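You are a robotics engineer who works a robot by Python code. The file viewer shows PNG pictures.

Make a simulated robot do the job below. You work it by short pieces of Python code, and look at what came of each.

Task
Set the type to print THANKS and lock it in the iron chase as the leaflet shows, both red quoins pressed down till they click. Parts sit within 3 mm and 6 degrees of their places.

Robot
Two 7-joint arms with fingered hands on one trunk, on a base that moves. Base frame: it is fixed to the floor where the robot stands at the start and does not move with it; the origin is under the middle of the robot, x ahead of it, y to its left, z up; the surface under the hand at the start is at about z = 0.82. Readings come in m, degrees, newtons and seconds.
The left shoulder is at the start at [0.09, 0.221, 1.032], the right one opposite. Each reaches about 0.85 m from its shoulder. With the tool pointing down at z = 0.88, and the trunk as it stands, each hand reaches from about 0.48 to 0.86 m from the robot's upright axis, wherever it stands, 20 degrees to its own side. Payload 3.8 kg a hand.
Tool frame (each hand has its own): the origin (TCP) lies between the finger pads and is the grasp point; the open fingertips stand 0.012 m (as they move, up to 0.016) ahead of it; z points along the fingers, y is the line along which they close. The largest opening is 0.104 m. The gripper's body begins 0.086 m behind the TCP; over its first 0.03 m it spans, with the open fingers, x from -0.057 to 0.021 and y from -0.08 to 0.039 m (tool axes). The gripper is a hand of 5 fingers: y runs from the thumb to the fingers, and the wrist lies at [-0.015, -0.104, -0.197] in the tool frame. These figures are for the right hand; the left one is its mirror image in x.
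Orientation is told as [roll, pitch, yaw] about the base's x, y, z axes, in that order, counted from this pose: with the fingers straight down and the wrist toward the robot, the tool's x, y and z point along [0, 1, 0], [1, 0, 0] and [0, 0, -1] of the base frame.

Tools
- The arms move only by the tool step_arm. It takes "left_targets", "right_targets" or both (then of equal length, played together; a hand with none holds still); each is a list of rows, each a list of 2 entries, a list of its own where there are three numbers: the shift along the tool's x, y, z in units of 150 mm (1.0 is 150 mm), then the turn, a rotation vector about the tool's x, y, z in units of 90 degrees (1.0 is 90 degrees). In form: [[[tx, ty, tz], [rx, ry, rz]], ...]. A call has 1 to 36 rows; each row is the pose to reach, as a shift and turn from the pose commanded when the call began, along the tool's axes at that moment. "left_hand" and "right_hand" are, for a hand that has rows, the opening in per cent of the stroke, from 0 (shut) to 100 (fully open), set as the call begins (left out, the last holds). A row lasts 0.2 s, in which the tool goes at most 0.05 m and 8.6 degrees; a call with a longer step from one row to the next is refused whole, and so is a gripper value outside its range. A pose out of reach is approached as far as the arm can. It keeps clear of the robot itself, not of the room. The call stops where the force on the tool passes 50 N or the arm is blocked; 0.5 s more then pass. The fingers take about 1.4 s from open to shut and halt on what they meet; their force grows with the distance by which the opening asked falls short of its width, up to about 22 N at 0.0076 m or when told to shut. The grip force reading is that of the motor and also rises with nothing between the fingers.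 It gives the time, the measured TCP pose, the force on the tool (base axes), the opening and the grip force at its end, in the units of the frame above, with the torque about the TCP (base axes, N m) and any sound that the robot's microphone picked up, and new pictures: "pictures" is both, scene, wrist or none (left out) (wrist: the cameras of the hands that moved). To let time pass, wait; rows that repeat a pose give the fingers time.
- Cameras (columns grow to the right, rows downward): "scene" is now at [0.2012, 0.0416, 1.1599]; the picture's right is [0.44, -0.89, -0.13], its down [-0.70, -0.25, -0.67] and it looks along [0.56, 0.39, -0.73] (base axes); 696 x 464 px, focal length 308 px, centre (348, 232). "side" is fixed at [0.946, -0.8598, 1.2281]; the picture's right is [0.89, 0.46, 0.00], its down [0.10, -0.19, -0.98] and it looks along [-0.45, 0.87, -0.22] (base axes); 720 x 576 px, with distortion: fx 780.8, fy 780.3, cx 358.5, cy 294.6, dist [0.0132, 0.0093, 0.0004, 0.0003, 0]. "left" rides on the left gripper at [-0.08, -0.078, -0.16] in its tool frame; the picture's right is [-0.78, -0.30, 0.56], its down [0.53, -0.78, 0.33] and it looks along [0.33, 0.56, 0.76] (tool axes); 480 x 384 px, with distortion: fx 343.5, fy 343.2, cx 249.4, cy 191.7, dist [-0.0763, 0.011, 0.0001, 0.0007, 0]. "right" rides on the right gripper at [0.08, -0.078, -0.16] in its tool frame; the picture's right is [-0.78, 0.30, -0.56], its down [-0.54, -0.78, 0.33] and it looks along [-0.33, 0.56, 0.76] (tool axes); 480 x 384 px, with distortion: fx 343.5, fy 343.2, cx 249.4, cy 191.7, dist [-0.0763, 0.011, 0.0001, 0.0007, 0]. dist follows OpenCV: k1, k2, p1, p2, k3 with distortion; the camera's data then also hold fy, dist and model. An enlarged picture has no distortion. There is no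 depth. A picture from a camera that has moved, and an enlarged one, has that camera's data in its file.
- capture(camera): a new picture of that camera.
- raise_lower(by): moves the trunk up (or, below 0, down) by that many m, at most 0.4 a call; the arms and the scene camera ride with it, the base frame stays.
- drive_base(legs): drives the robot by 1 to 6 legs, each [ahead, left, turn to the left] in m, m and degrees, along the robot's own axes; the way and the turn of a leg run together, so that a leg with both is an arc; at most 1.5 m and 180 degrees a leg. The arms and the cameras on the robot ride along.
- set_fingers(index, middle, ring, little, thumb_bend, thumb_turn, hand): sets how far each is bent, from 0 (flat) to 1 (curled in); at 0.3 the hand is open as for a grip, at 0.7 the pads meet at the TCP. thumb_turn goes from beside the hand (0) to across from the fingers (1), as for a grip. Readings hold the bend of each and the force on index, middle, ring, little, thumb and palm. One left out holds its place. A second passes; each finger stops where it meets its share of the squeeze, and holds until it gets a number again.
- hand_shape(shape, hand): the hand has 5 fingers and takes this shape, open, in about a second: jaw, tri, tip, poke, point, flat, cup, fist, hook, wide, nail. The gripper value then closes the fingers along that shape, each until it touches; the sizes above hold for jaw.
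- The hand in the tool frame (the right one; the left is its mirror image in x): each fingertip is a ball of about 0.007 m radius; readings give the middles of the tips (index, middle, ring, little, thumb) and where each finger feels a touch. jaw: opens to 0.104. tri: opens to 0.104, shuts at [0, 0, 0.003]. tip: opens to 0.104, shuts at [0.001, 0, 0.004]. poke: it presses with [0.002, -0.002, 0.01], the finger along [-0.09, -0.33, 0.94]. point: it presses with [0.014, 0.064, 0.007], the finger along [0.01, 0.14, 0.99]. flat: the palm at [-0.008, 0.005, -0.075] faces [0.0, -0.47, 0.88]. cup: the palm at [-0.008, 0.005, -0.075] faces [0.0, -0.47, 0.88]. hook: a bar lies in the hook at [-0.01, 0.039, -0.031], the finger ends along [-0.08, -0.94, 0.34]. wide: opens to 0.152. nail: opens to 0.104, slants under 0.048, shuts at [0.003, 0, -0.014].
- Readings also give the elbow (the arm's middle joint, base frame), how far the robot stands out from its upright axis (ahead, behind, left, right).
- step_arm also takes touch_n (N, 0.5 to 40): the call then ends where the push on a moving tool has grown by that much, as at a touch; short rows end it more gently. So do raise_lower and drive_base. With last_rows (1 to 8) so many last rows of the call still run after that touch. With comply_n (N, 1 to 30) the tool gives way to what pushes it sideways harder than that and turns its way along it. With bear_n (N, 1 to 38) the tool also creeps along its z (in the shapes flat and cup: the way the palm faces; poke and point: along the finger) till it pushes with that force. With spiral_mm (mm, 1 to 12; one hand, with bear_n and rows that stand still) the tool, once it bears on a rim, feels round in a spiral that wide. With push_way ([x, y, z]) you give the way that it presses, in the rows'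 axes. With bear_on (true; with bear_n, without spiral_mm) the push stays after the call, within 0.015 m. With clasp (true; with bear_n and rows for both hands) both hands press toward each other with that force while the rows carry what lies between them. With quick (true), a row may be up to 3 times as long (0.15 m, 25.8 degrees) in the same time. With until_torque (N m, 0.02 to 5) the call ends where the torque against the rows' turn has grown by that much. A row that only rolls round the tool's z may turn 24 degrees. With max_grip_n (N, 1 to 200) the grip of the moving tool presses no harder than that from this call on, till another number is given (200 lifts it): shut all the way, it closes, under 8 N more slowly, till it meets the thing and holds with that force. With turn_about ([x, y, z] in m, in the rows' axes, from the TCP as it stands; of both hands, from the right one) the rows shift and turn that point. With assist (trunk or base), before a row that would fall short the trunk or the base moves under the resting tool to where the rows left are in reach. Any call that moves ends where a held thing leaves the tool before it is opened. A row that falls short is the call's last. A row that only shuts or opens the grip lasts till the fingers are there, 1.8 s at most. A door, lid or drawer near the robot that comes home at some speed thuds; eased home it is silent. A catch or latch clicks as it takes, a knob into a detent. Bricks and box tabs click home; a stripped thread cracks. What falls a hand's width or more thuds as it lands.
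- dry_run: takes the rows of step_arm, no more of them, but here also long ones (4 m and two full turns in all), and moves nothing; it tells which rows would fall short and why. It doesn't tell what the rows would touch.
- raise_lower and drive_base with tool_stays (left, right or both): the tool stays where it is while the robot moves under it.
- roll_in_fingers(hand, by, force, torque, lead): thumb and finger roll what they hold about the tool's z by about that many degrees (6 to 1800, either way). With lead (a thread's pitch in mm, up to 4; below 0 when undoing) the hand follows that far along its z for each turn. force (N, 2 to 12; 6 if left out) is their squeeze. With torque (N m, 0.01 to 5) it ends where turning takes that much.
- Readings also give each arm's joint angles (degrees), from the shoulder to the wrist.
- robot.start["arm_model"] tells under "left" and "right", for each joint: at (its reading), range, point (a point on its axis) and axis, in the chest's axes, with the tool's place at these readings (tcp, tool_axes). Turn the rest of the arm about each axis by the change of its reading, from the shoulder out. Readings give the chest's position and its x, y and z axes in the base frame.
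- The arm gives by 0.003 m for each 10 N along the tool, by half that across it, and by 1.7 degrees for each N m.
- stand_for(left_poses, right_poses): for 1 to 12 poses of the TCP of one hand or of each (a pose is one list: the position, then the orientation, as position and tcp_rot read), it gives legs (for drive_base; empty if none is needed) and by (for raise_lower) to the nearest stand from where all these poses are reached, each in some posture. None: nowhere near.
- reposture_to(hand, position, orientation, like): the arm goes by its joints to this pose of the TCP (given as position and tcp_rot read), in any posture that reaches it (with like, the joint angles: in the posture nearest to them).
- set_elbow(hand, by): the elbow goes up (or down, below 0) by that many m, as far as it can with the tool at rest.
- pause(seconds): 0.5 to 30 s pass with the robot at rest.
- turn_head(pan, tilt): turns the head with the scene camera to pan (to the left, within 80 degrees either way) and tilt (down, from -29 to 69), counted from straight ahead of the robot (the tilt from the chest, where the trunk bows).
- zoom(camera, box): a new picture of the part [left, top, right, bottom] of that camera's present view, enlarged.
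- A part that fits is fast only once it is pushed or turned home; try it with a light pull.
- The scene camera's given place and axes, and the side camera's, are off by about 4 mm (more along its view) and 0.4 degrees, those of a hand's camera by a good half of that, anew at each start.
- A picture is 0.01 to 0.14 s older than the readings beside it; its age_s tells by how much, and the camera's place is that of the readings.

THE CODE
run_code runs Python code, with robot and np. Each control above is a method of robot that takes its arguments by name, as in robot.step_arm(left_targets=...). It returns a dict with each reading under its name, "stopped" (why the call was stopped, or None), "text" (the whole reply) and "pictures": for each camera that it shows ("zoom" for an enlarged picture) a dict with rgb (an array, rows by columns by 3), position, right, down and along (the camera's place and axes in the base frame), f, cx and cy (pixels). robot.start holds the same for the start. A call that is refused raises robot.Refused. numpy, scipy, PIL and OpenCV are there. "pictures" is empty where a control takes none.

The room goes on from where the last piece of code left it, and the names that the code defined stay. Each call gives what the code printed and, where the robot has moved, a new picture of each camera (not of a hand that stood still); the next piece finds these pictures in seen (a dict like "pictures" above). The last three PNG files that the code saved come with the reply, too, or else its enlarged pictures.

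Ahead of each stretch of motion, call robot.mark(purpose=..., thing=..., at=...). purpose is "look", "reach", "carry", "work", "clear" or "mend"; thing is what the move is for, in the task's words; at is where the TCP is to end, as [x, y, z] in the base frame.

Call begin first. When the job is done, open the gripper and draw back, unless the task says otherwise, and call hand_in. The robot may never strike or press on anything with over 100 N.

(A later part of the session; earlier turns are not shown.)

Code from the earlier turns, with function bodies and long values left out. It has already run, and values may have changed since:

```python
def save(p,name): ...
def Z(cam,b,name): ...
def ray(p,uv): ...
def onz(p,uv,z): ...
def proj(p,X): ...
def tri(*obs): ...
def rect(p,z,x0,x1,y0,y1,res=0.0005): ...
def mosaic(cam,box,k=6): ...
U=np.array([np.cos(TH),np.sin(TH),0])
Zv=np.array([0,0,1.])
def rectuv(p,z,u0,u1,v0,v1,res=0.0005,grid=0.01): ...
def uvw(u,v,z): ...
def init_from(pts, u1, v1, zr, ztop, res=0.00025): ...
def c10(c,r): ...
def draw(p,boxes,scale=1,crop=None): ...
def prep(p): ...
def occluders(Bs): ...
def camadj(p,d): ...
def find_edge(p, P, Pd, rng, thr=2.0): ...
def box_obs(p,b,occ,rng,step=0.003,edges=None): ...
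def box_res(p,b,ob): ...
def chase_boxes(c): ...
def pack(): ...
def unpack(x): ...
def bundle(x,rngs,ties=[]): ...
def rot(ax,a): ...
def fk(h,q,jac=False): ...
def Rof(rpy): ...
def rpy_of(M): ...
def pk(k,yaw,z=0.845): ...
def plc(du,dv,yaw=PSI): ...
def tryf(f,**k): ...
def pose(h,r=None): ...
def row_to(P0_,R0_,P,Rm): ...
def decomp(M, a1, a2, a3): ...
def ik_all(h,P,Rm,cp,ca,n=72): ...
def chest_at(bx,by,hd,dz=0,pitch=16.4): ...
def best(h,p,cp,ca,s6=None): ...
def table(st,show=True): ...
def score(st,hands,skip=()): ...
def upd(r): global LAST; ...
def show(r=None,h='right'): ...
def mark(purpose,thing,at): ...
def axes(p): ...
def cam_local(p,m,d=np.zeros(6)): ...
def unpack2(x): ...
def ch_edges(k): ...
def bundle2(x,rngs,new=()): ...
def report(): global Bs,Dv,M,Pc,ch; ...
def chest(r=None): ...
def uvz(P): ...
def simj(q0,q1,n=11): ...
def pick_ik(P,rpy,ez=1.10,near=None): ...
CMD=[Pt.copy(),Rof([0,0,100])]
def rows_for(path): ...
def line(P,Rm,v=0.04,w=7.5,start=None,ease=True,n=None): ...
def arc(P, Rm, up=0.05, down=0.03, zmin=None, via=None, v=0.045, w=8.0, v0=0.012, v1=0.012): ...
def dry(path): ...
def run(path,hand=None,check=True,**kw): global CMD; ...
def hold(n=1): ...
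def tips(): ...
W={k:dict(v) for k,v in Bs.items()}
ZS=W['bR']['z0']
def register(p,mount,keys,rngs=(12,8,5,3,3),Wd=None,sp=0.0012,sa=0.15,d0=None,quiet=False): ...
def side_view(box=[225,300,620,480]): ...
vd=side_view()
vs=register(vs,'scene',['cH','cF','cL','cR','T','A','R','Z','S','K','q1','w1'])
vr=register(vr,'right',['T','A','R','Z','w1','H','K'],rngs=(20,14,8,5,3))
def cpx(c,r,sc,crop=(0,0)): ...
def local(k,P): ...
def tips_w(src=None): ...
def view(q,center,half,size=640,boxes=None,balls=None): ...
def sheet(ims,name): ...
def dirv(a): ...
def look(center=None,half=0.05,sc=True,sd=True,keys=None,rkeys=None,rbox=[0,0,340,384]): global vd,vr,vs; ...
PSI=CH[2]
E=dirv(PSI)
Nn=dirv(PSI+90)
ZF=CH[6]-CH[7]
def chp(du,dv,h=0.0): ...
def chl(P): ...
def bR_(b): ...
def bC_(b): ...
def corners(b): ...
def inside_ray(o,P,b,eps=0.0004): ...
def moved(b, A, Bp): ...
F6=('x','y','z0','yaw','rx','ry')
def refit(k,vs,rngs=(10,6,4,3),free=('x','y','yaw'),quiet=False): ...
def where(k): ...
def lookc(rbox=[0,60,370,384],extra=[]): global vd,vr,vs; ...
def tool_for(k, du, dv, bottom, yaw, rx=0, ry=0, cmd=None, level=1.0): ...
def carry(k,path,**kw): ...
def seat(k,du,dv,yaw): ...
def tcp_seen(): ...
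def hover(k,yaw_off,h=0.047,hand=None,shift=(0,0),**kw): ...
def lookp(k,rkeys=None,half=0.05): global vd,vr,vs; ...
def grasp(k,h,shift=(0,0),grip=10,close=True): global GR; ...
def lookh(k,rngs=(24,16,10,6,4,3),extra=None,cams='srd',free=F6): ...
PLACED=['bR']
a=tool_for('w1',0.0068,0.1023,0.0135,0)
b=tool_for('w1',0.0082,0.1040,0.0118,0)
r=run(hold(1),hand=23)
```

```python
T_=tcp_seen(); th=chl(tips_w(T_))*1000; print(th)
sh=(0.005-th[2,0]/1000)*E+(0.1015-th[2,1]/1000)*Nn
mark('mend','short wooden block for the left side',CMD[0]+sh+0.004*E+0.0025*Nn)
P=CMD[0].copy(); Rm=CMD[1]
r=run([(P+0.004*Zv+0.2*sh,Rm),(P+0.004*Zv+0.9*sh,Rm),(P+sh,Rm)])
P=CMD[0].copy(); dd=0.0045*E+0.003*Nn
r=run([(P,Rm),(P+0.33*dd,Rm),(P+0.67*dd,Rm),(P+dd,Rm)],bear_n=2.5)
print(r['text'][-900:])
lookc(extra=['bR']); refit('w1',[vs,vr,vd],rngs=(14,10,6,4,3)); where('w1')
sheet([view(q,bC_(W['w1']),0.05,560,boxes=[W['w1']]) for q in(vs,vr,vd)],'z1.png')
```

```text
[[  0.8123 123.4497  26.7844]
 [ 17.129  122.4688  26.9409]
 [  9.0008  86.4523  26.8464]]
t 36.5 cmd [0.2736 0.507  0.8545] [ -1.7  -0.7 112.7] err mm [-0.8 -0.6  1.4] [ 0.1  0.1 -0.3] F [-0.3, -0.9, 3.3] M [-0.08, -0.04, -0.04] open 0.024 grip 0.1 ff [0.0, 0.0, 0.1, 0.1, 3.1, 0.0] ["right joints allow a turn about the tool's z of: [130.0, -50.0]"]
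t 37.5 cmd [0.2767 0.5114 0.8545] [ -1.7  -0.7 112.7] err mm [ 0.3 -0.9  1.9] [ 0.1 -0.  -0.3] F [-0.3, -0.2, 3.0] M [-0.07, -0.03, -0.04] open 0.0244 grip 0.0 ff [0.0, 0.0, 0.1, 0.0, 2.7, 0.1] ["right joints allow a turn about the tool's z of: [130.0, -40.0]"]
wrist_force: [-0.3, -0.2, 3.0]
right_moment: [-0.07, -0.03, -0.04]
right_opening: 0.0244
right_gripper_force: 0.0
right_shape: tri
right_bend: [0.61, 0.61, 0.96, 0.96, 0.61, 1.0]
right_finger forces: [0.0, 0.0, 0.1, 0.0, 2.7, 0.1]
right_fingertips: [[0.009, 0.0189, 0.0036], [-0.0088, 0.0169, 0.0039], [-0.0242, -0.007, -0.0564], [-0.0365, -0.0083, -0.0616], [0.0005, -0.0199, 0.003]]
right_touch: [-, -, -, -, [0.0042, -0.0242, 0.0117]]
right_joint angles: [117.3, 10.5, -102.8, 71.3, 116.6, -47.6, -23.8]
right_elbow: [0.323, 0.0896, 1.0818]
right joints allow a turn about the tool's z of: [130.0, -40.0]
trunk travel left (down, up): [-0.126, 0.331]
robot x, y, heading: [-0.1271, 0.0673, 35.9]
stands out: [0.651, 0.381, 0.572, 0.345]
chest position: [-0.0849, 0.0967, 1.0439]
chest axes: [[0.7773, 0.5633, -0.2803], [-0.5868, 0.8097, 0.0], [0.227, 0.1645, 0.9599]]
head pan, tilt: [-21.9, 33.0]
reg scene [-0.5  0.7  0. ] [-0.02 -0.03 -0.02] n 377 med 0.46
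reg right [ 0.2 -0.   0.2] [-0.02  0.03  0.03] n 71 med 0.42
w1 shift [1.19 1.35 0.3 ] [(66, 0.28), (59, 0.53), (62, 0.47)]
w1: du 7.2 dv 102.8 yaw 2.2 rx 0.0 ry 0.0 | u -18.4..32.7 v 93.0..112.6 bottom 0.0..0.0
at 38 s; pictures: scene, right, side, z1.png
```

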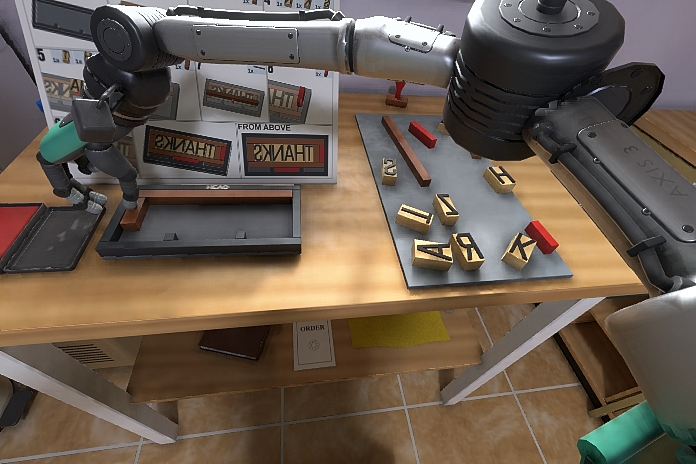

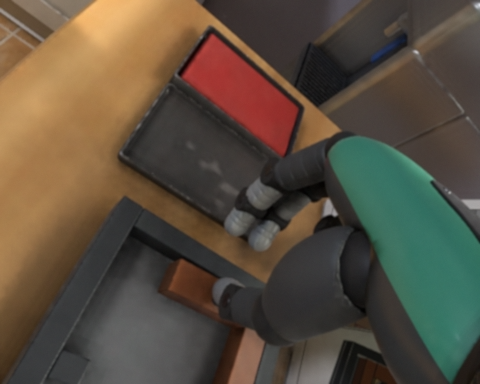

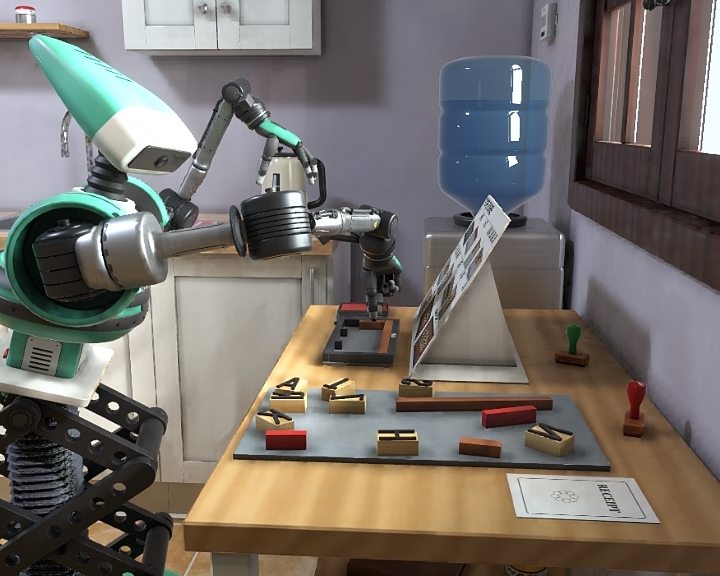

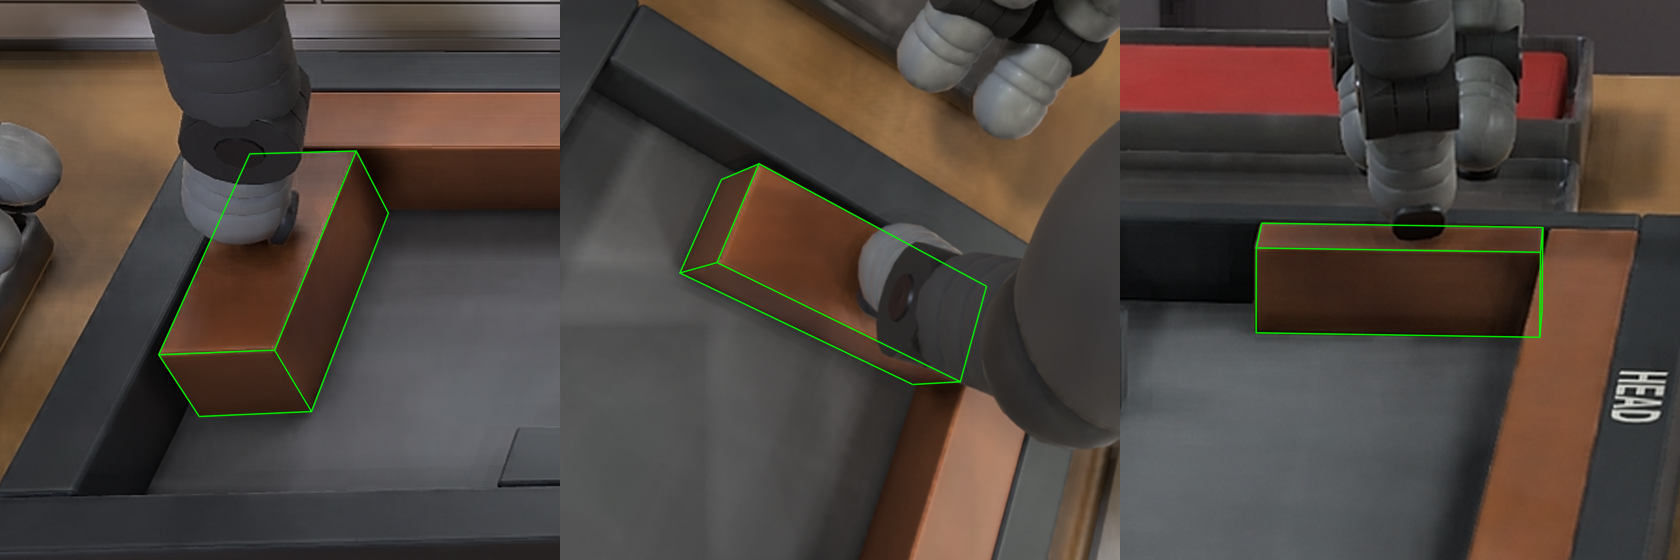

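```python
b=W['S']; mark('reach','type S',[b['x'],b['y'],ZS+0.022])
r=hover('S',0,h=0.05,hand=64,up=0.04,down=0.015,via=-0.05*U,v1=0.02)
print(tips(),r['right_joint angles'])
lookp('S')
```

```text
t 41.0 cmd [0.5137 0.1711 0.8767] [ 0.  0. 12.] err mm [ 0.1 -1.4  2.4] [ 0.1  0.1 -0.1] F [0.6, 0.2, -0.1] M [-0.01, 0.02, -0.01] open 0.0648 grip 0.1 ff [0.0, 0.0, 0.1, 0.1, 0.0, 0.0] ["right joints allow a turn about the tool's z of: [130.0, -200.0]"]
[[ 0.0088  0.0397  0.0034]
 [-0.0095  0.0399  0.0046]
 [-0.0254 -0.0072 -0.0552]
 [-0.0365 -0.0083 -0.0616]
 [-0.0009 -0.0409  0.002 ]] [142.0, 63.1, -123.5, 112.9, 67.8, -71.7, 76.6]
reg scene [0.1 0.3 0.1] [ 0.    0.02 -0.  ] n 1033 med 0.37
reg right [1.8 0.5 0.3] [ 0.09 -0.01  0.03] n 136 med 0.43
S shift [ 0.   -0.02  0.01] [(60, 0.26), (60, 0.51), (47, 0.38)]
seen-cmd [ 1.9 -0.6  2.7] [ 0.16  0.11 -0.02] tcp in part [-0.2 -0.6 52.7]
at 41 s; pictures: scene, right, side, z0.png
```

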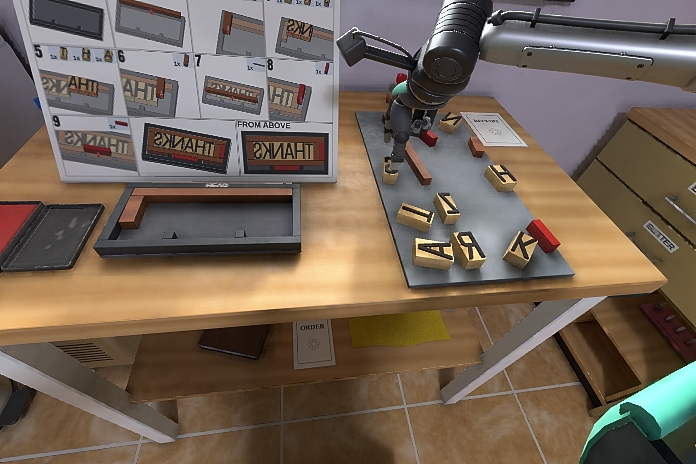

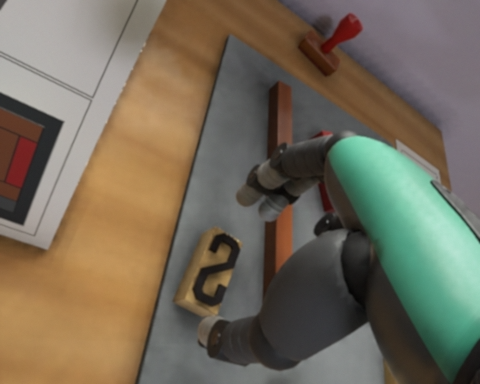

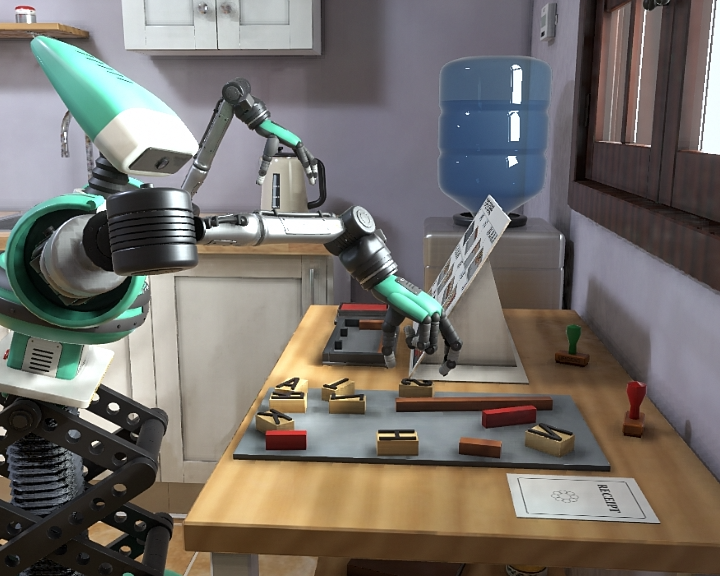

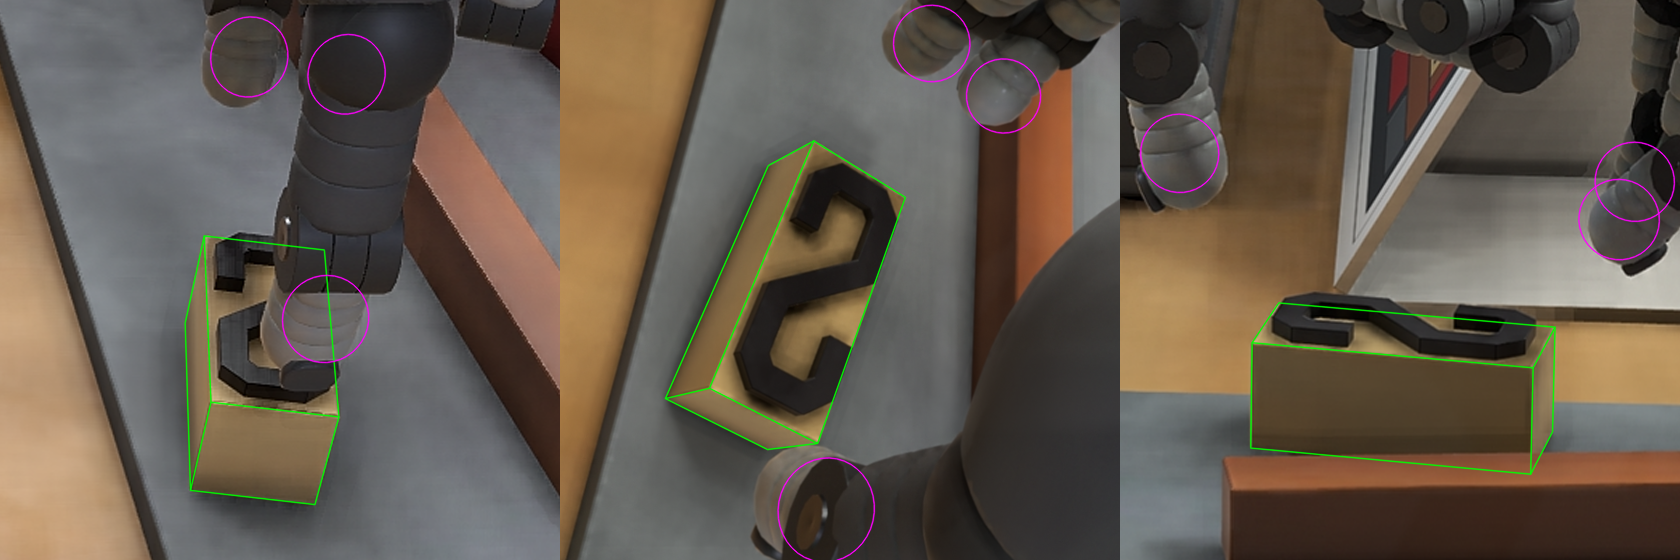

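```python
def grasp(k,h,shift=(0,0),grip=10,close=True):
    b=W[k]; T_=tcp_seen(); tgt=np.array([b['x'],b['y'],ZS+h])+shift[0]*dirv(b['yaw'])+shift[1]*dirv(b['yaw']+90)
    e=T_[0]-CMD[0]; P=tgt-e
    mid=np.r_[P[:2],CMD[0][2]-0.4*(CMD[0][2]-P[2])]
    r=run([(mid,CMD[1]),(P+[0,0,0.006],CMD[1]),(P,CMD[1])])
    if close:
        r=run(hold(2),hand=0,max_grip_n=grip); print(tips()[[0,1,4]])
    return r
r=grasp('S',0.0222,shift=(0,-0.0008))
assert 0.043<r['right_opening']<0.054
a=tool_for('S',0.0055,0.0795,0.019,0)
mark('carry','type S',tool_for('S',0.0078,0.083,0.008,0)[0])
r=carry('S',arc(*a,up=0.045,down=0.02,via=-0.05*U,v=0.045,v0=0.008))
lookh('S')
```

```text
t 42.0 cmd [0.514  0.1709 0.8462] [ 0.  0. 12.] err mm [0.9 1.2 0.7] [0.1 0.  0. ] F [-1.3, 0.0, 0.0] M [0.0, -0.01, -0.02] open 0.0648 grip 0.1 ff [0.0, 0.0, 0.0, 0.0, 0.1, 0.0] ["right joints allow a turn about the tool's z of: [130.0, -210.0]"]
t 43.5 cmd [0.514  0.1709 0.8462] [ 0.  0. 12.] err mm [0.8 1.1 0.8] [0.1 0.  0. ] F [-0.4, -0.1, 0.1] M [-0.03, -0.02, 0.0] open 0.0468 grip 9.8 ff [4.0, 4.7, 0.0, 0.0, 8.5, 0.1] ["right joints allow a turn about the tool's z of: [130.0, -210.0]"]
[[ 0.0078  0.0297  0.0032]
 [-0.0093  0.0297  0.004 ]
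 [ 0.0009 -0.0321  0.0037]]
t 46.4 cmd [0.2892 0.4692 0.865 ] [ 0.   0.  21.7] err mm [-0.5 -0.8  0.6] [-0.2 -0.1 -0.2] F [0.2, -0.2, 0.1] M [0.0, -0.03, -0.02] open 0.0455 grip 10.4 ff [4.4, 4.5, 0.0, 0.0, 8.8, 0.0] ["right joints allow a turn about the tool's z of: [60.0, -150.0]"]
reg scene [ 0.1  0.9 -0.3] [-0.03 -0.01 -0.04] n 407 med 0.48
reg right [ 0.1  1.1 -0.4] [-0.13  0.03  0.15] n 185 med 0.63
S shift [-0.55 -0.42 -0.63 -0.62  1.77  0.17] [(49, 0.19), (51, 1.07), (56, 0.39)]
S: du 4.8 dv 79.3 yaw -0.6 rx 1.8 ry 0.2 | u -20.6..30.3 v 67.4..91.3 bottom 18.0..18.8
seen-cmd [-0.3  0.2  0.2] tcp in chase [ 3.6 80.3 38.8]
at 46 s; pictures: scene, right, side, z0.png
```

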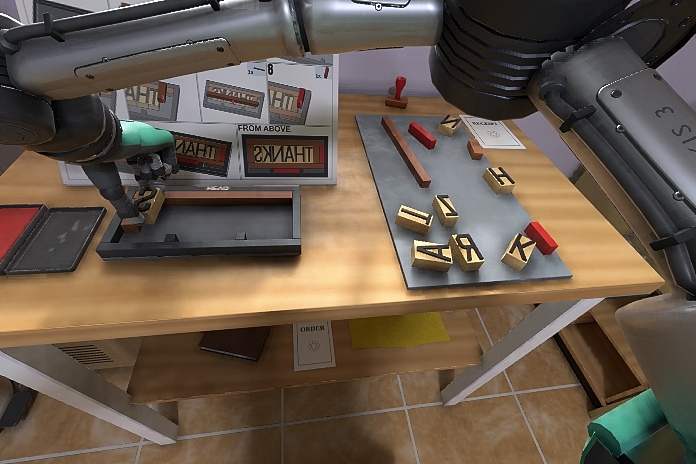

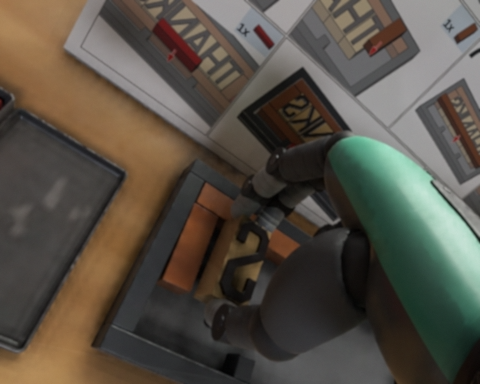

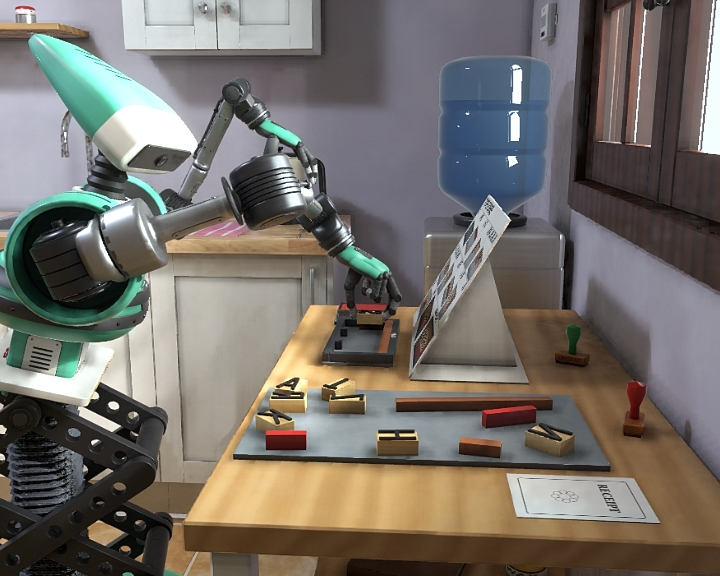

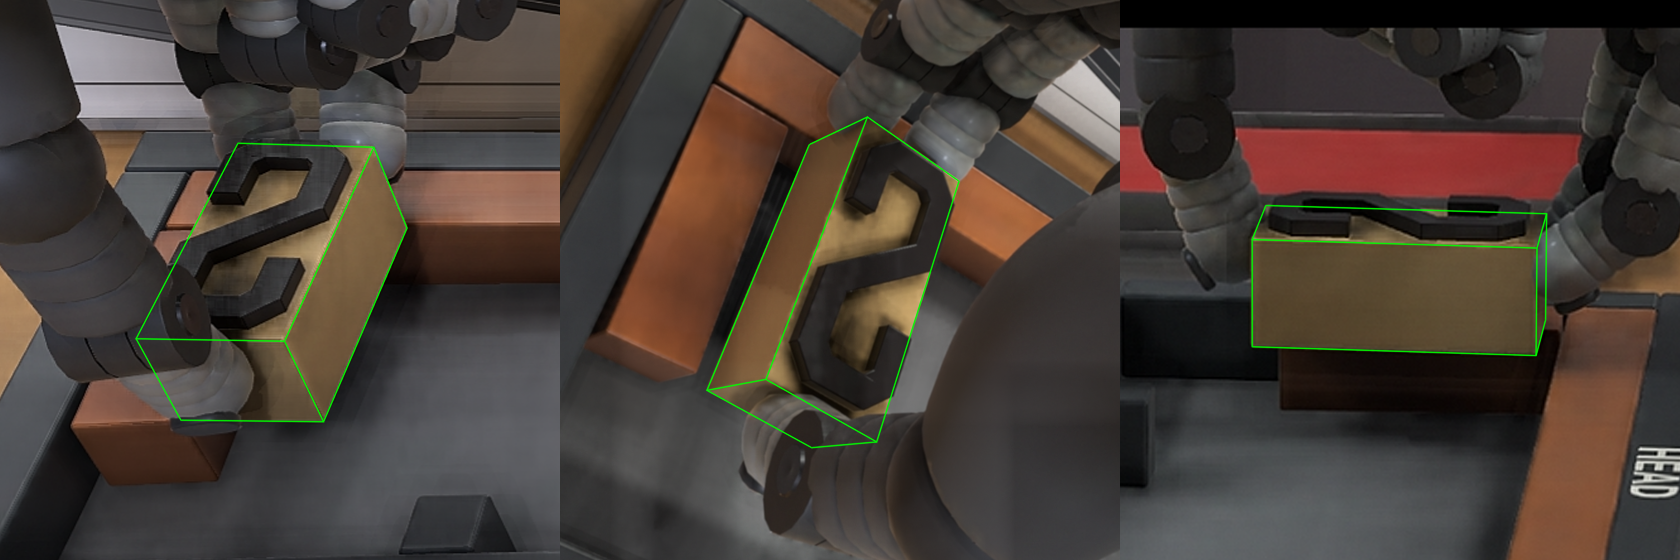

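```python
a=tool_for('S',0.0064,0.0803,0.0105,0); b=tool_for('S',0.0076,0.0838,0.0088,0); c=tool_for('S',0.0076,0.0831,0.0086,0)
r=carry('S',line(*a,n=2,ease=False)+line(*b,start=a,n=2,ease=False)+[b,c])
W['w1'].update(yaw=PSI+0.5)
lookh('S',rngs=(8,6,4,3),extra=['bR'],cams='sd')
refit('w1',[vs,vr],rngs=(8,6,4,3)); where('w1')
```

```text
t 47.8 cmd [0.2902 0.474  0.8552] [-1.8 -0.2 22.3] err mm [-0.1  0.3  0.6] [-0.   0.  -0.1] F [0.3, -1.4, 0.1] M [0.01, 0.0, -0.01] open 0.0454 grip 10.2 ff [4.3, 4.4, 0.1, 0.1, 9.5, 0.0] ["right joints allow a turn about the tool's z of: [60.0, -140.0]"]
reg scene [-0.5  0.7  0. ] [-0.03 -0.04 -0.03] n 381 med 0.46
reg right [0.1 1.6 0.3] [0.04 0.01 0.07] n 124 med 0.56
S shift [ 0.04  0.1   0.98  0.3  -0.48  0.33] [(53, 0.25), (55, 0.56)]
S: du 7.7 dv 83.2 yaw 0.3 rx -0.5 ry 0.3 | u -17.8..33.1 v 71.6..94.8 bottom 9.3..9.8
seen-cmd [-0.   2.1  0.8] tcp in chase [ 7.4 86.1 29.6]
w1 shift [-0.43  0.69 -0.5 ] [(30, 0.45), (47, 0.92)]
w1: du 7.0 dv 103.6 yaw -0.0 rx 0.0 ry 0.0 | u -18.2..32.2 v 94.8..112.4 bottom 0.0..0.0
at 48 s; pictures: scene, right, side, z0.png
```

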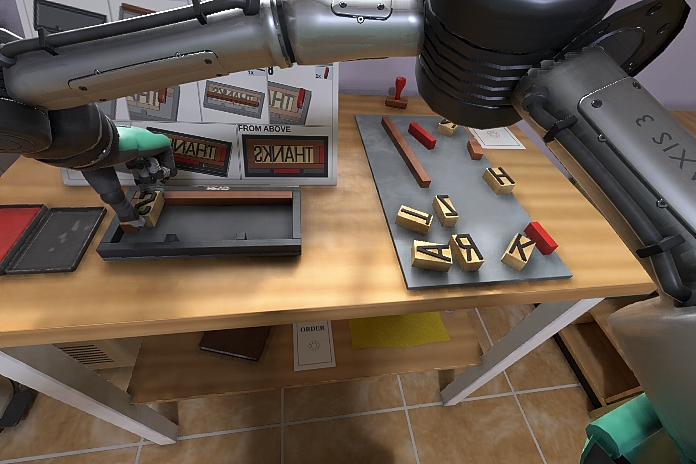

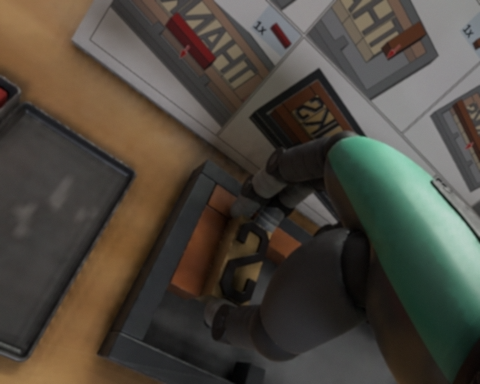

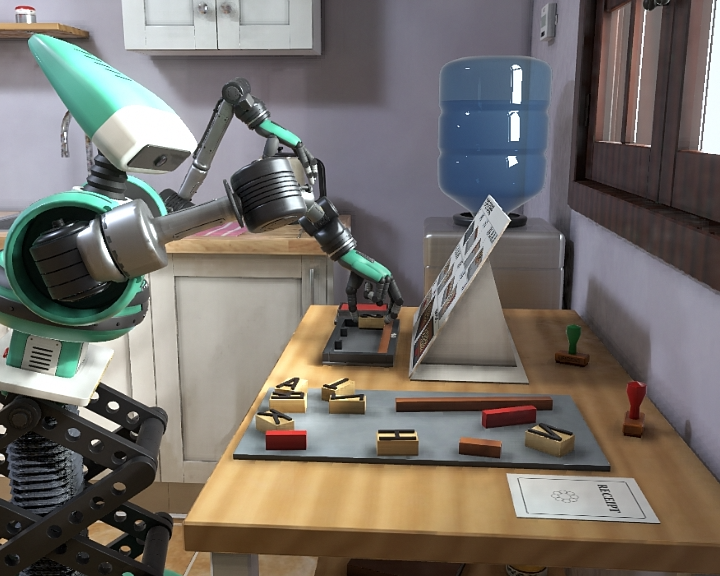

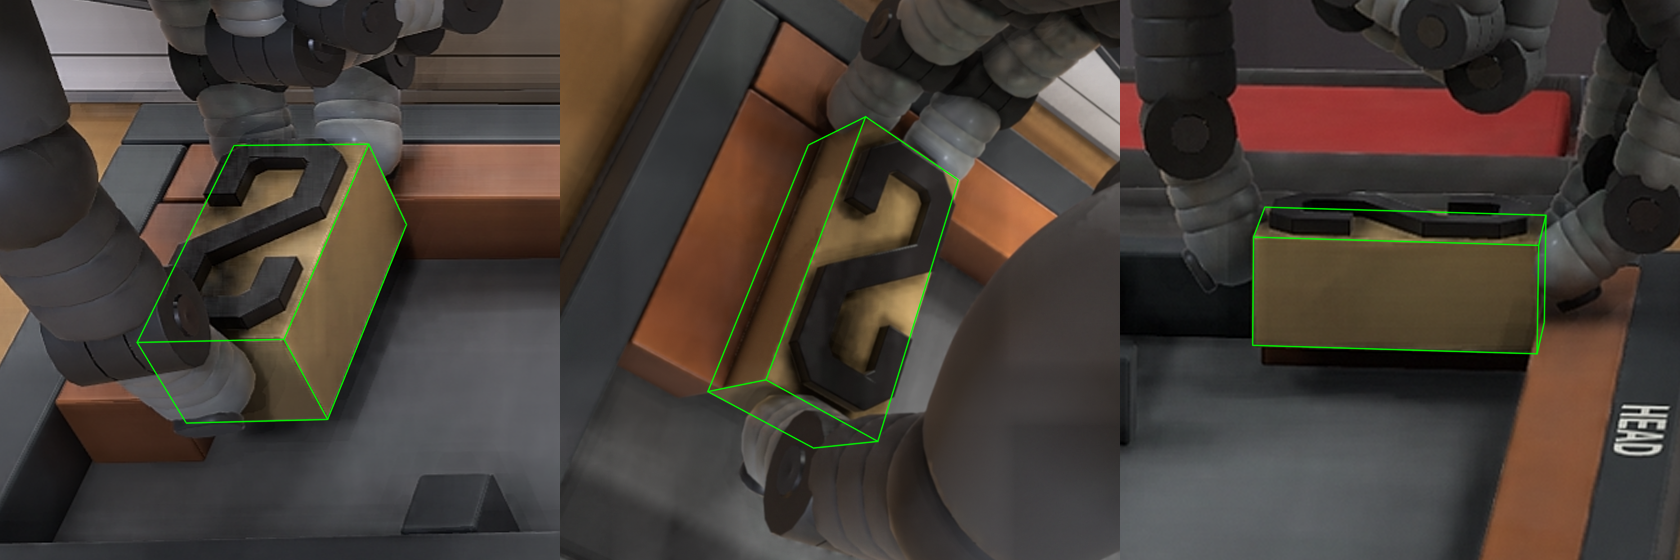

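```python
r=carry('S',line(CMD[0]-0.0015*Zv-0.0003*Nn,CMD[1],n=1,ease=False))
def release(k,thing,hand,rngs=(10,6,4,3)):
    mark('clear',thing,CMD[0])
    r=run(hold(1),hand=hand)
    W[k].update(z0=ZF,rx=0.,ry=0.)
    lookc(extra=list(PLACED)); refit(k,[vs,vr,vd],rngs=rngs); where(k); PLACED.append(k)
    sheet([view(q,bC_(W[k]),0.05,560,boxes=[W[k]]) for q in(vs,vr,vd)],'z1.png')
release('S','type S',55)
```

```text
t 48.3 cmd [0.2903 0.4737 0.8537] [-1.8 -0.2 22.3] err mm [-0.4  0.8  2. ] [-0.   0.  -0.2] F [-1.8, -0.4, 1.6] M [0.02, -0.03, -0.01] open 0.0454 grip 9.5 ff [5.2, 4.4, 0.0, 0.1, 9.8, 0.0] ["right joints allow a turn about the tool's z of: [60.0, -140.0]"]
t 49.4 cmd [0.2903 0.4737 0.8537] [-1.8 -0.2 22.3] err mm [-0.4  1.   1.7] [ 0.1 -0.  -0.1] F [0.0, -0.2, 0.8] M [0.06, 0.01, 0.0] open 0.0567 grip 0.0 ff [0.8, 0.2, 0.0, 0.1, 0.0, 0.1] ["right joints allow a turn about the tool's z of: [60.0, -140.0]"]
reg scene [-0.5  0.8  0. ] [-0.03 -0.04 -0.03] n 405 med 0.45
reg right [0.2 1.2 0.7] [-0.09 -0.01  0.07] n 170 med 0.59
S shift [-0.28 -0.11 -0.62] [(55, 0.32), (39, 1.04), (51, 0.54)]
S: du 7.4 dv 82.9 yaw -0.3 rx 0.0 ry 0.0 | u -18.0..32.7 v 71.4..94.4 bottom 0.0..0.0
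at 49 s; pictures: scene, right, side, z1.png
```

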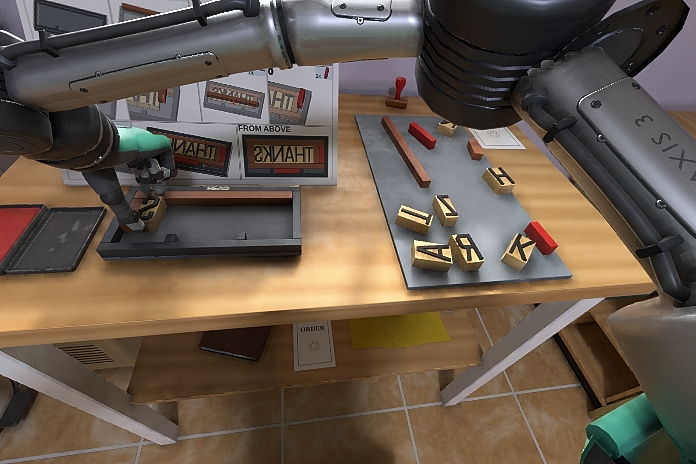

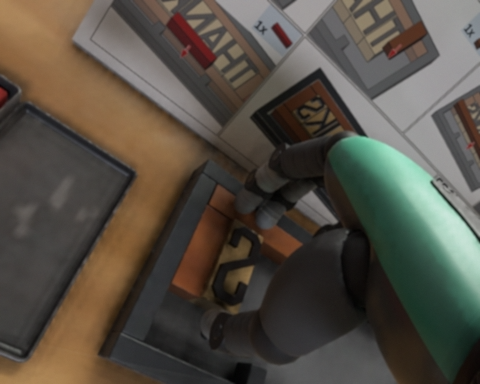

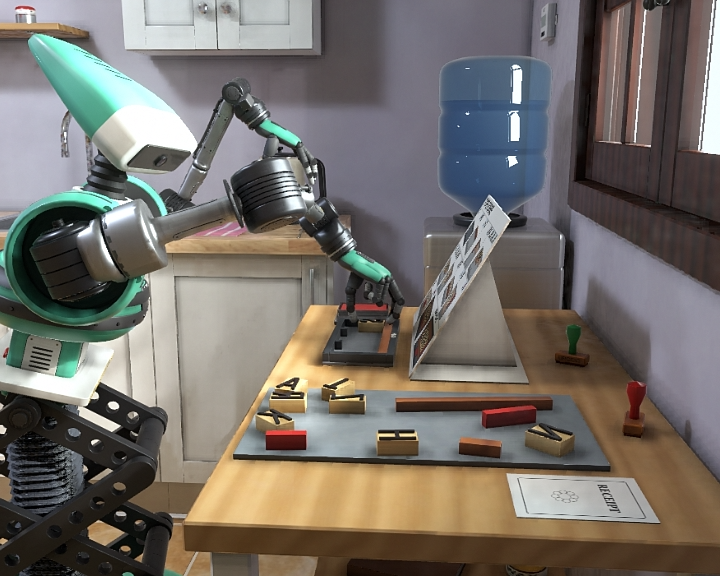

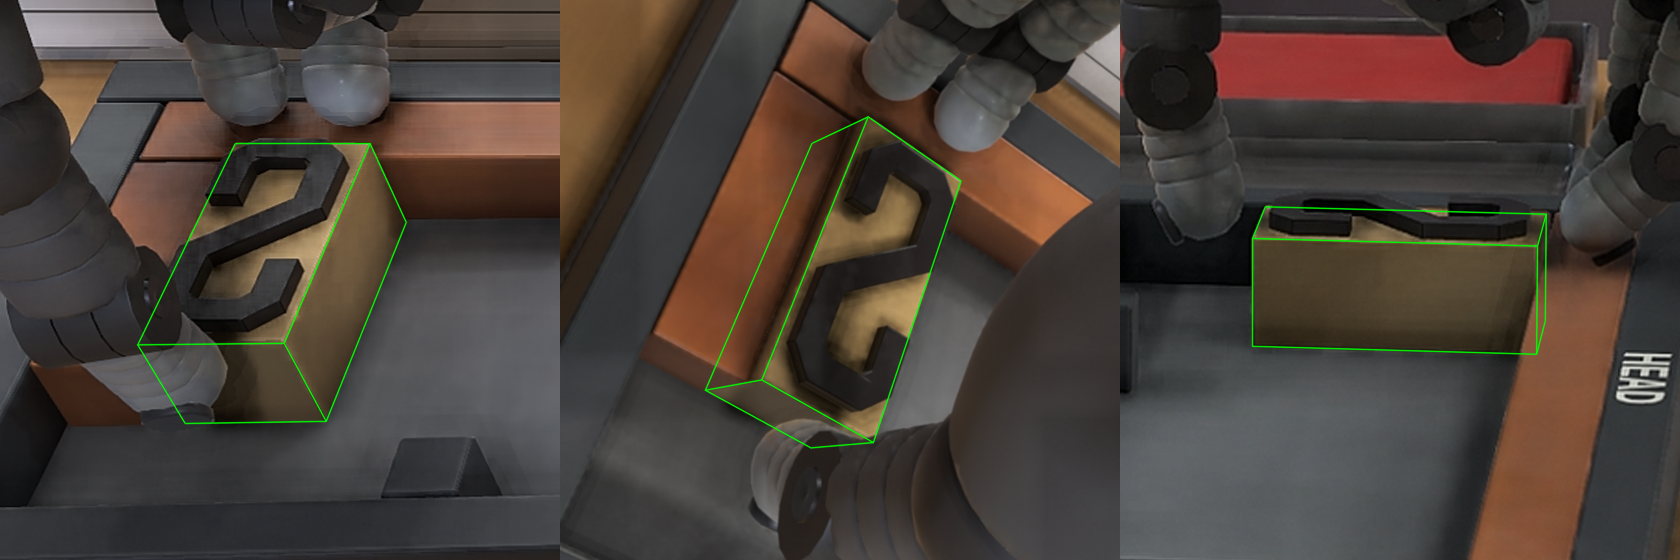

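```python
b=W['K']; mark('reach','type K',[b['x'],b['y'],ZS+0.022])
print(local('K',corners(W['q1'])[:4])*1000)
r=hover('K',0,h=0.05,hand=61,up=0.04,down=0.015,via=-0.0*U,v1=0.02)
print(tips(),r['right_joint angles'])
lookp('K')
```

```text
[[-42.6297  42.3234   0.    ]
 [-74.0895   3.1081   0.    ]
 [-63.4875  -5.3973   0.    ]
 [-32.0276  33.818    0.    ]]
t 53.7 cmd [ 0.4003 -0.0439  0.8767] [  0.    0.  157.1] err mm [-1.2 -1.2  2.8] [ 0.3  0.2 -0. ] F [-0.5, -0.1, 0.4] M [0.06, 0.03, -0.01] open 0.0638 grip 0.0 ff [0.0, 0.1, 0.1, 0.0, 0.1, 0.0] ["right joints allow a turn about the tool's z of: [120.0, -20.0]"]
[[ 0.0093  0.0391  0.0035]
 [-0.009   0.039   0.0042]
 [-0.0246 -0.0065 -0.0556]
 [-0.035  -0.0093 -0.0607]
 [-0.0002 -0.0403  0.0035]] [123.7, 93.5, -99.1, 104.5, 127.9, -108.3, -101.3]
reg scene [-0.2  0.2  0.1] [-0.  0.  0.] n 978 med 0.34
reg right [ 0.9 -0.4  0.3] [ 0.1 -0.2 -0. ] n 200 med 0.47
K shift [ 0.01 -0.02 -0.09] [(73, 0.51), (61, 0.66), (42, 0.68)]
seen-cmd [ 0.3 -1.4  3.2] [ 0.4  -0.01 -0.04] tcp in part [ 1.1  1.9 53.2]
at 54 s; pictures: scene, right, side, z0.png
```

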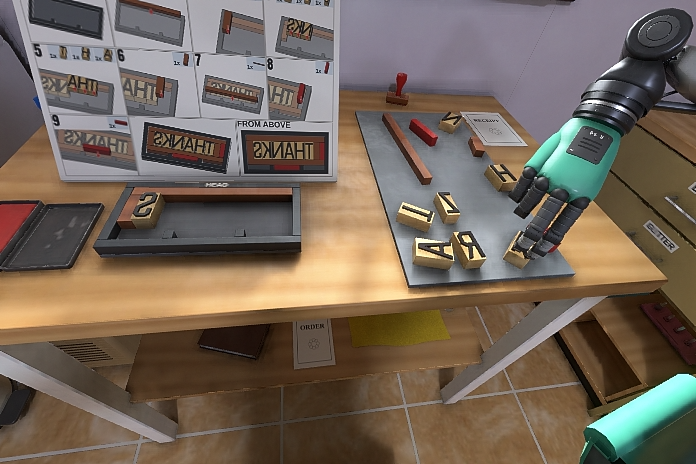

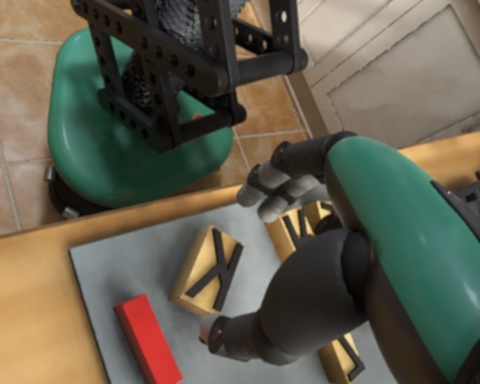

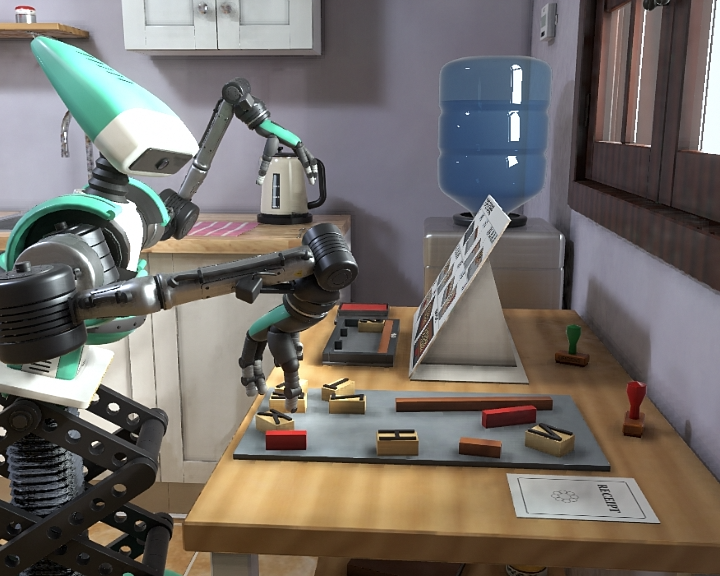

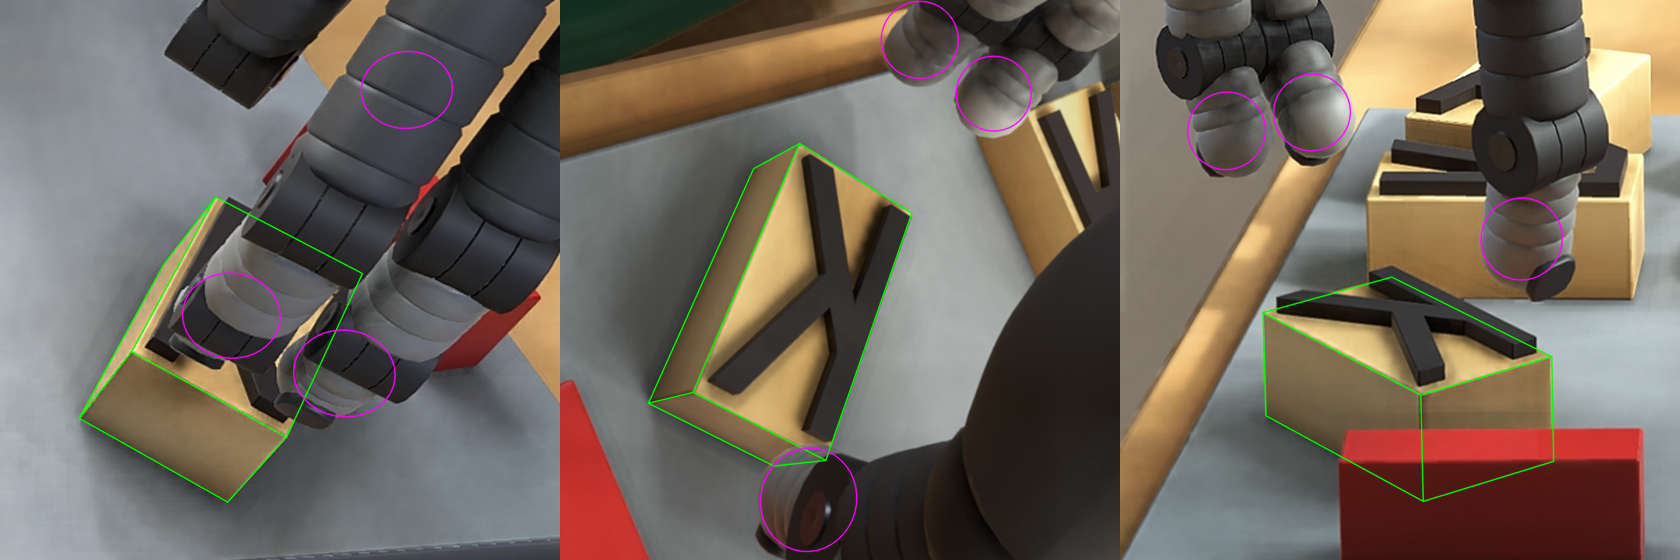

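```python
r=grasp('K',0.0225,shift=(0.001,0.0))
assert 0.043<r['right_opening']<0.054
a=tool_for('K',0.0058,0.0545,0.0235,0)
mark('carry','type K',tool_for('K',0.0078,0.0573,0.008,0)[0])
r=carry('K',arc(*a,up=0.05,down=0.02,v=0.045,v0=0.008))
lookh('K')
```

```text
t 54.6 cmd [ 0.4011 -0.0421  0.8459] [  0.    0.  157.1] err mm [-0.4 -0.6  1. ] [-0.   0.2 -0. ] F [0.0, -1.2, -0.4] M [0.0, -0.01, 0.01] open 0.0638 grip 0.1 ff [0.1, 0.0, 0.0, 0.0, 0.1, 0.0] ["right joints allow a turn about the tool's z of: [120.0, -30.0]"]
t 56.5 cmd [ 0.4011 -0.0421  0.8459] [  0.    0.  157.1] err mm [-0.6 -0.6  1.4] [-0.   0.2 -0. ] F [-0.5, 0.0, -0.1] M [-0.01, -0.03, -0.02] open 0.0446 grip 10.4 ff [5.1, 5.2, 0.1, 0.0, 10.2, 0.0] ["right joints allow a turn about the tool's z of: [120.0, -30.0]"]
[[ 0.0094  0.029   0.0039]
 [-0.0078  0.0295  0.0048]
 [-0.0004 -0.0321  0.0035]]
t 61.0 cmd [0.2991 0.4444 0.8693] [ 0.   0.  21.8] err mm [1.6 0.8 0.1] [0.1 0.3 0. ] F [0.0, 0.1, 0.2] M [0.03, 0.01, 0.0] open 0.0442 grip 10.4 ff [5.0, 4.6, 0.1, 0.0, 9.9, 0.1] ["right joints allow a turn about the tool's z of: [80.0, -160.0]"]
reg scene [-0.   0.9 -0.2] [-0.04 -0.01 -0.03] n 427 med 0.47
reg right [-0.3  1.8  0.2] [-0.02  0.01  0.1 ] n 244 med 0.8
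K shift [-1.43  1.83 -0.89  0.72 -0.76  0.57] [(59, 0.2), (55, 0.28), (73, 0.41)]
K: du 5.1 dv 56.7 yaw 0.7 rx -0.8 ry 0.6 | u -20.4..30.7 v 42.4..71.1 bottom 22.2..23.1
seen-cmd [1.4 2.8 0.3] tcp in chase [ 6.2 55.3 43.1]
at 61 s; pictures: scene, right, side, z0.png
```

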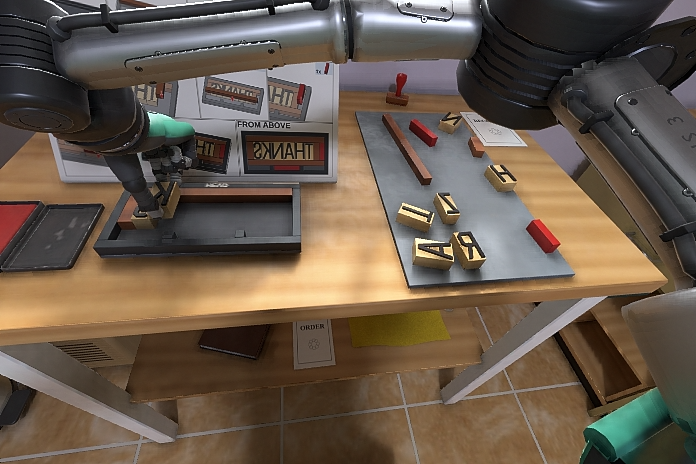

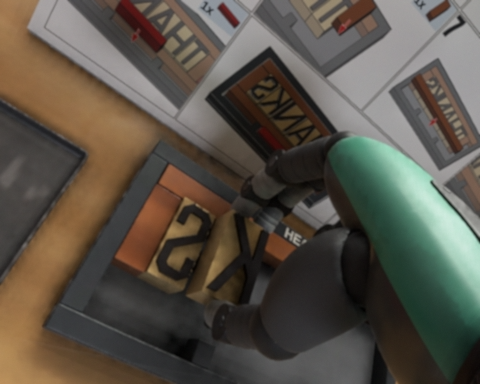

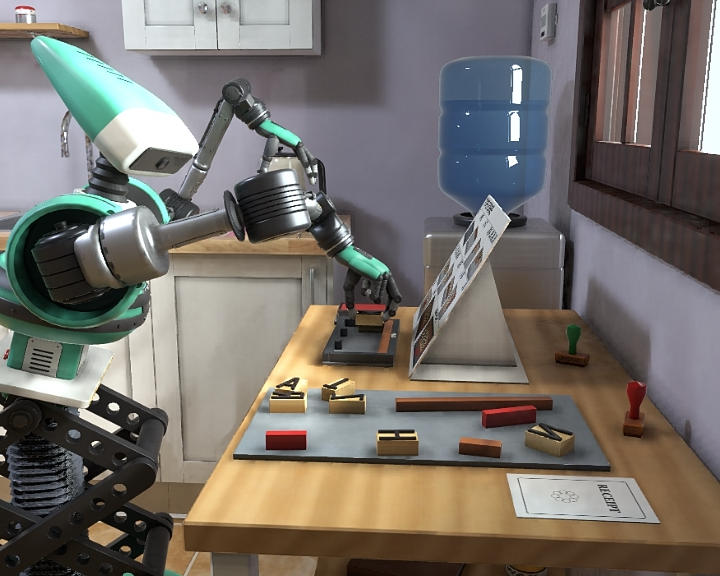

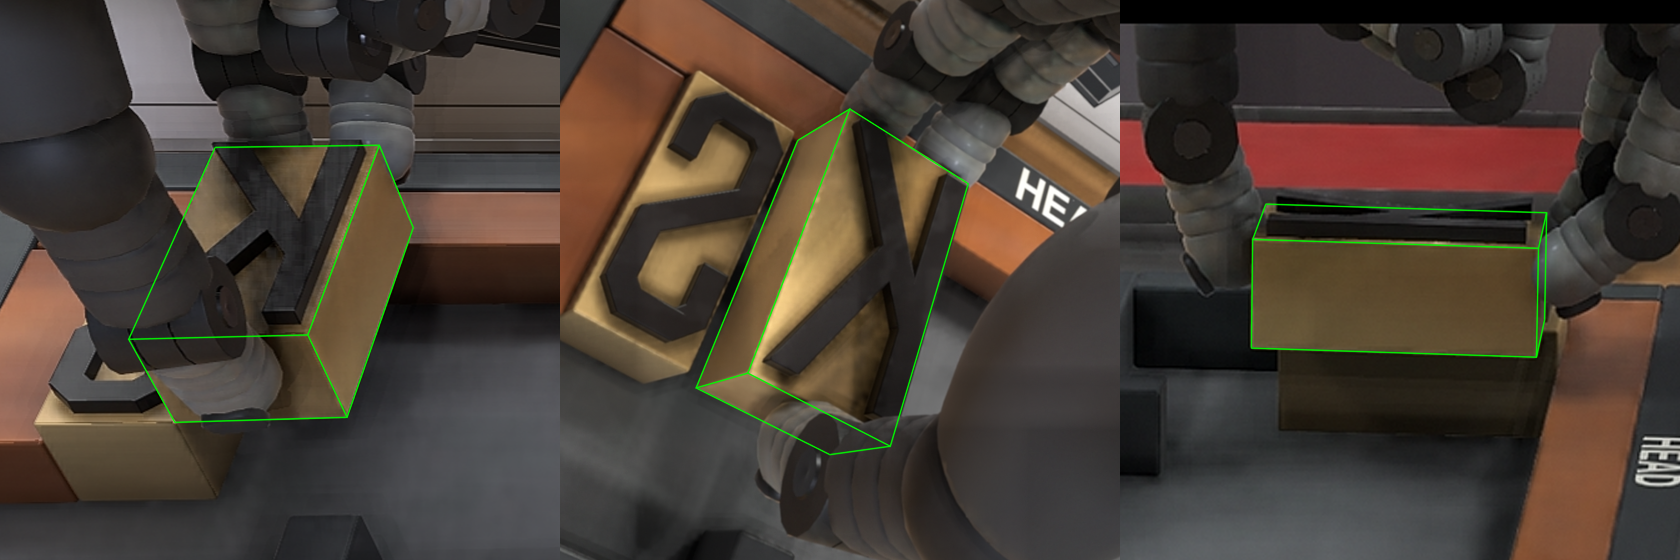

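```python
def setin(k,dv,du=0.0078,bottom=0.0086,gap=0.0013,push=0.0003):
    b0=chl(bC_(W[k]))[0]; zb=b0[2]-W[k]['h']/2
    a0=tool_for(k,du-0.0015,dv-gap,max(zb-0.004,bottom+0.008),0); a=tool_for(k,du-0.0012,dv-gap,bottom+0.002,0)
    b=tool_for(k,du,dv+push,bottom,0); c=tool_for(k,du,dv-0.0002,bottom-0.0003,0)
    r=carry(k,[a0,a,b,c])
    lookh(k,rngs=(8,6,4,3),cams='sd')
setin('K',0.0575)
```

```text
t 62.3 cmd [0.3013 0.4457 0.8549] [ 0.8 -0.6 21. ] err mm [0.  1.1 1.4] [ 0.1 -0.1  0.1] F [0.3, -0.8, 0.9] M [-0.01, -0.03, -0.02] open 0.0439 grip 9.8 ff [5.1, 5.5, 0.0, 0.1, 9.8, 0.0] ["right joints allow a turn about the tool's z of: [80.0, -160.0]"]
reg scene [-0.5  0.6  0.1] [-0.02 -0.04 -0.03] n 428 med 0.47
reg right [-0.2  1.4  0.9] [ 0.01 -0.    0.18] n 235 med 0.74
K shift [-0.11 -0.6   0.67 -0.25  0.85  0.53] [(57, 0.3), (57, 0.57)]
K: du 7.5 dv 56.8 yaw -0.3 rx 0.9 ry 0.5 | u -18.0..32.9 v 42.6..71.0 bottom 8.5..9.4
seen-cmd [0.  2.8 2.3] tcp in chase [ 7.5 56.3 30.7]
at 62 s; pictures: scene, right, side, z0.png
```

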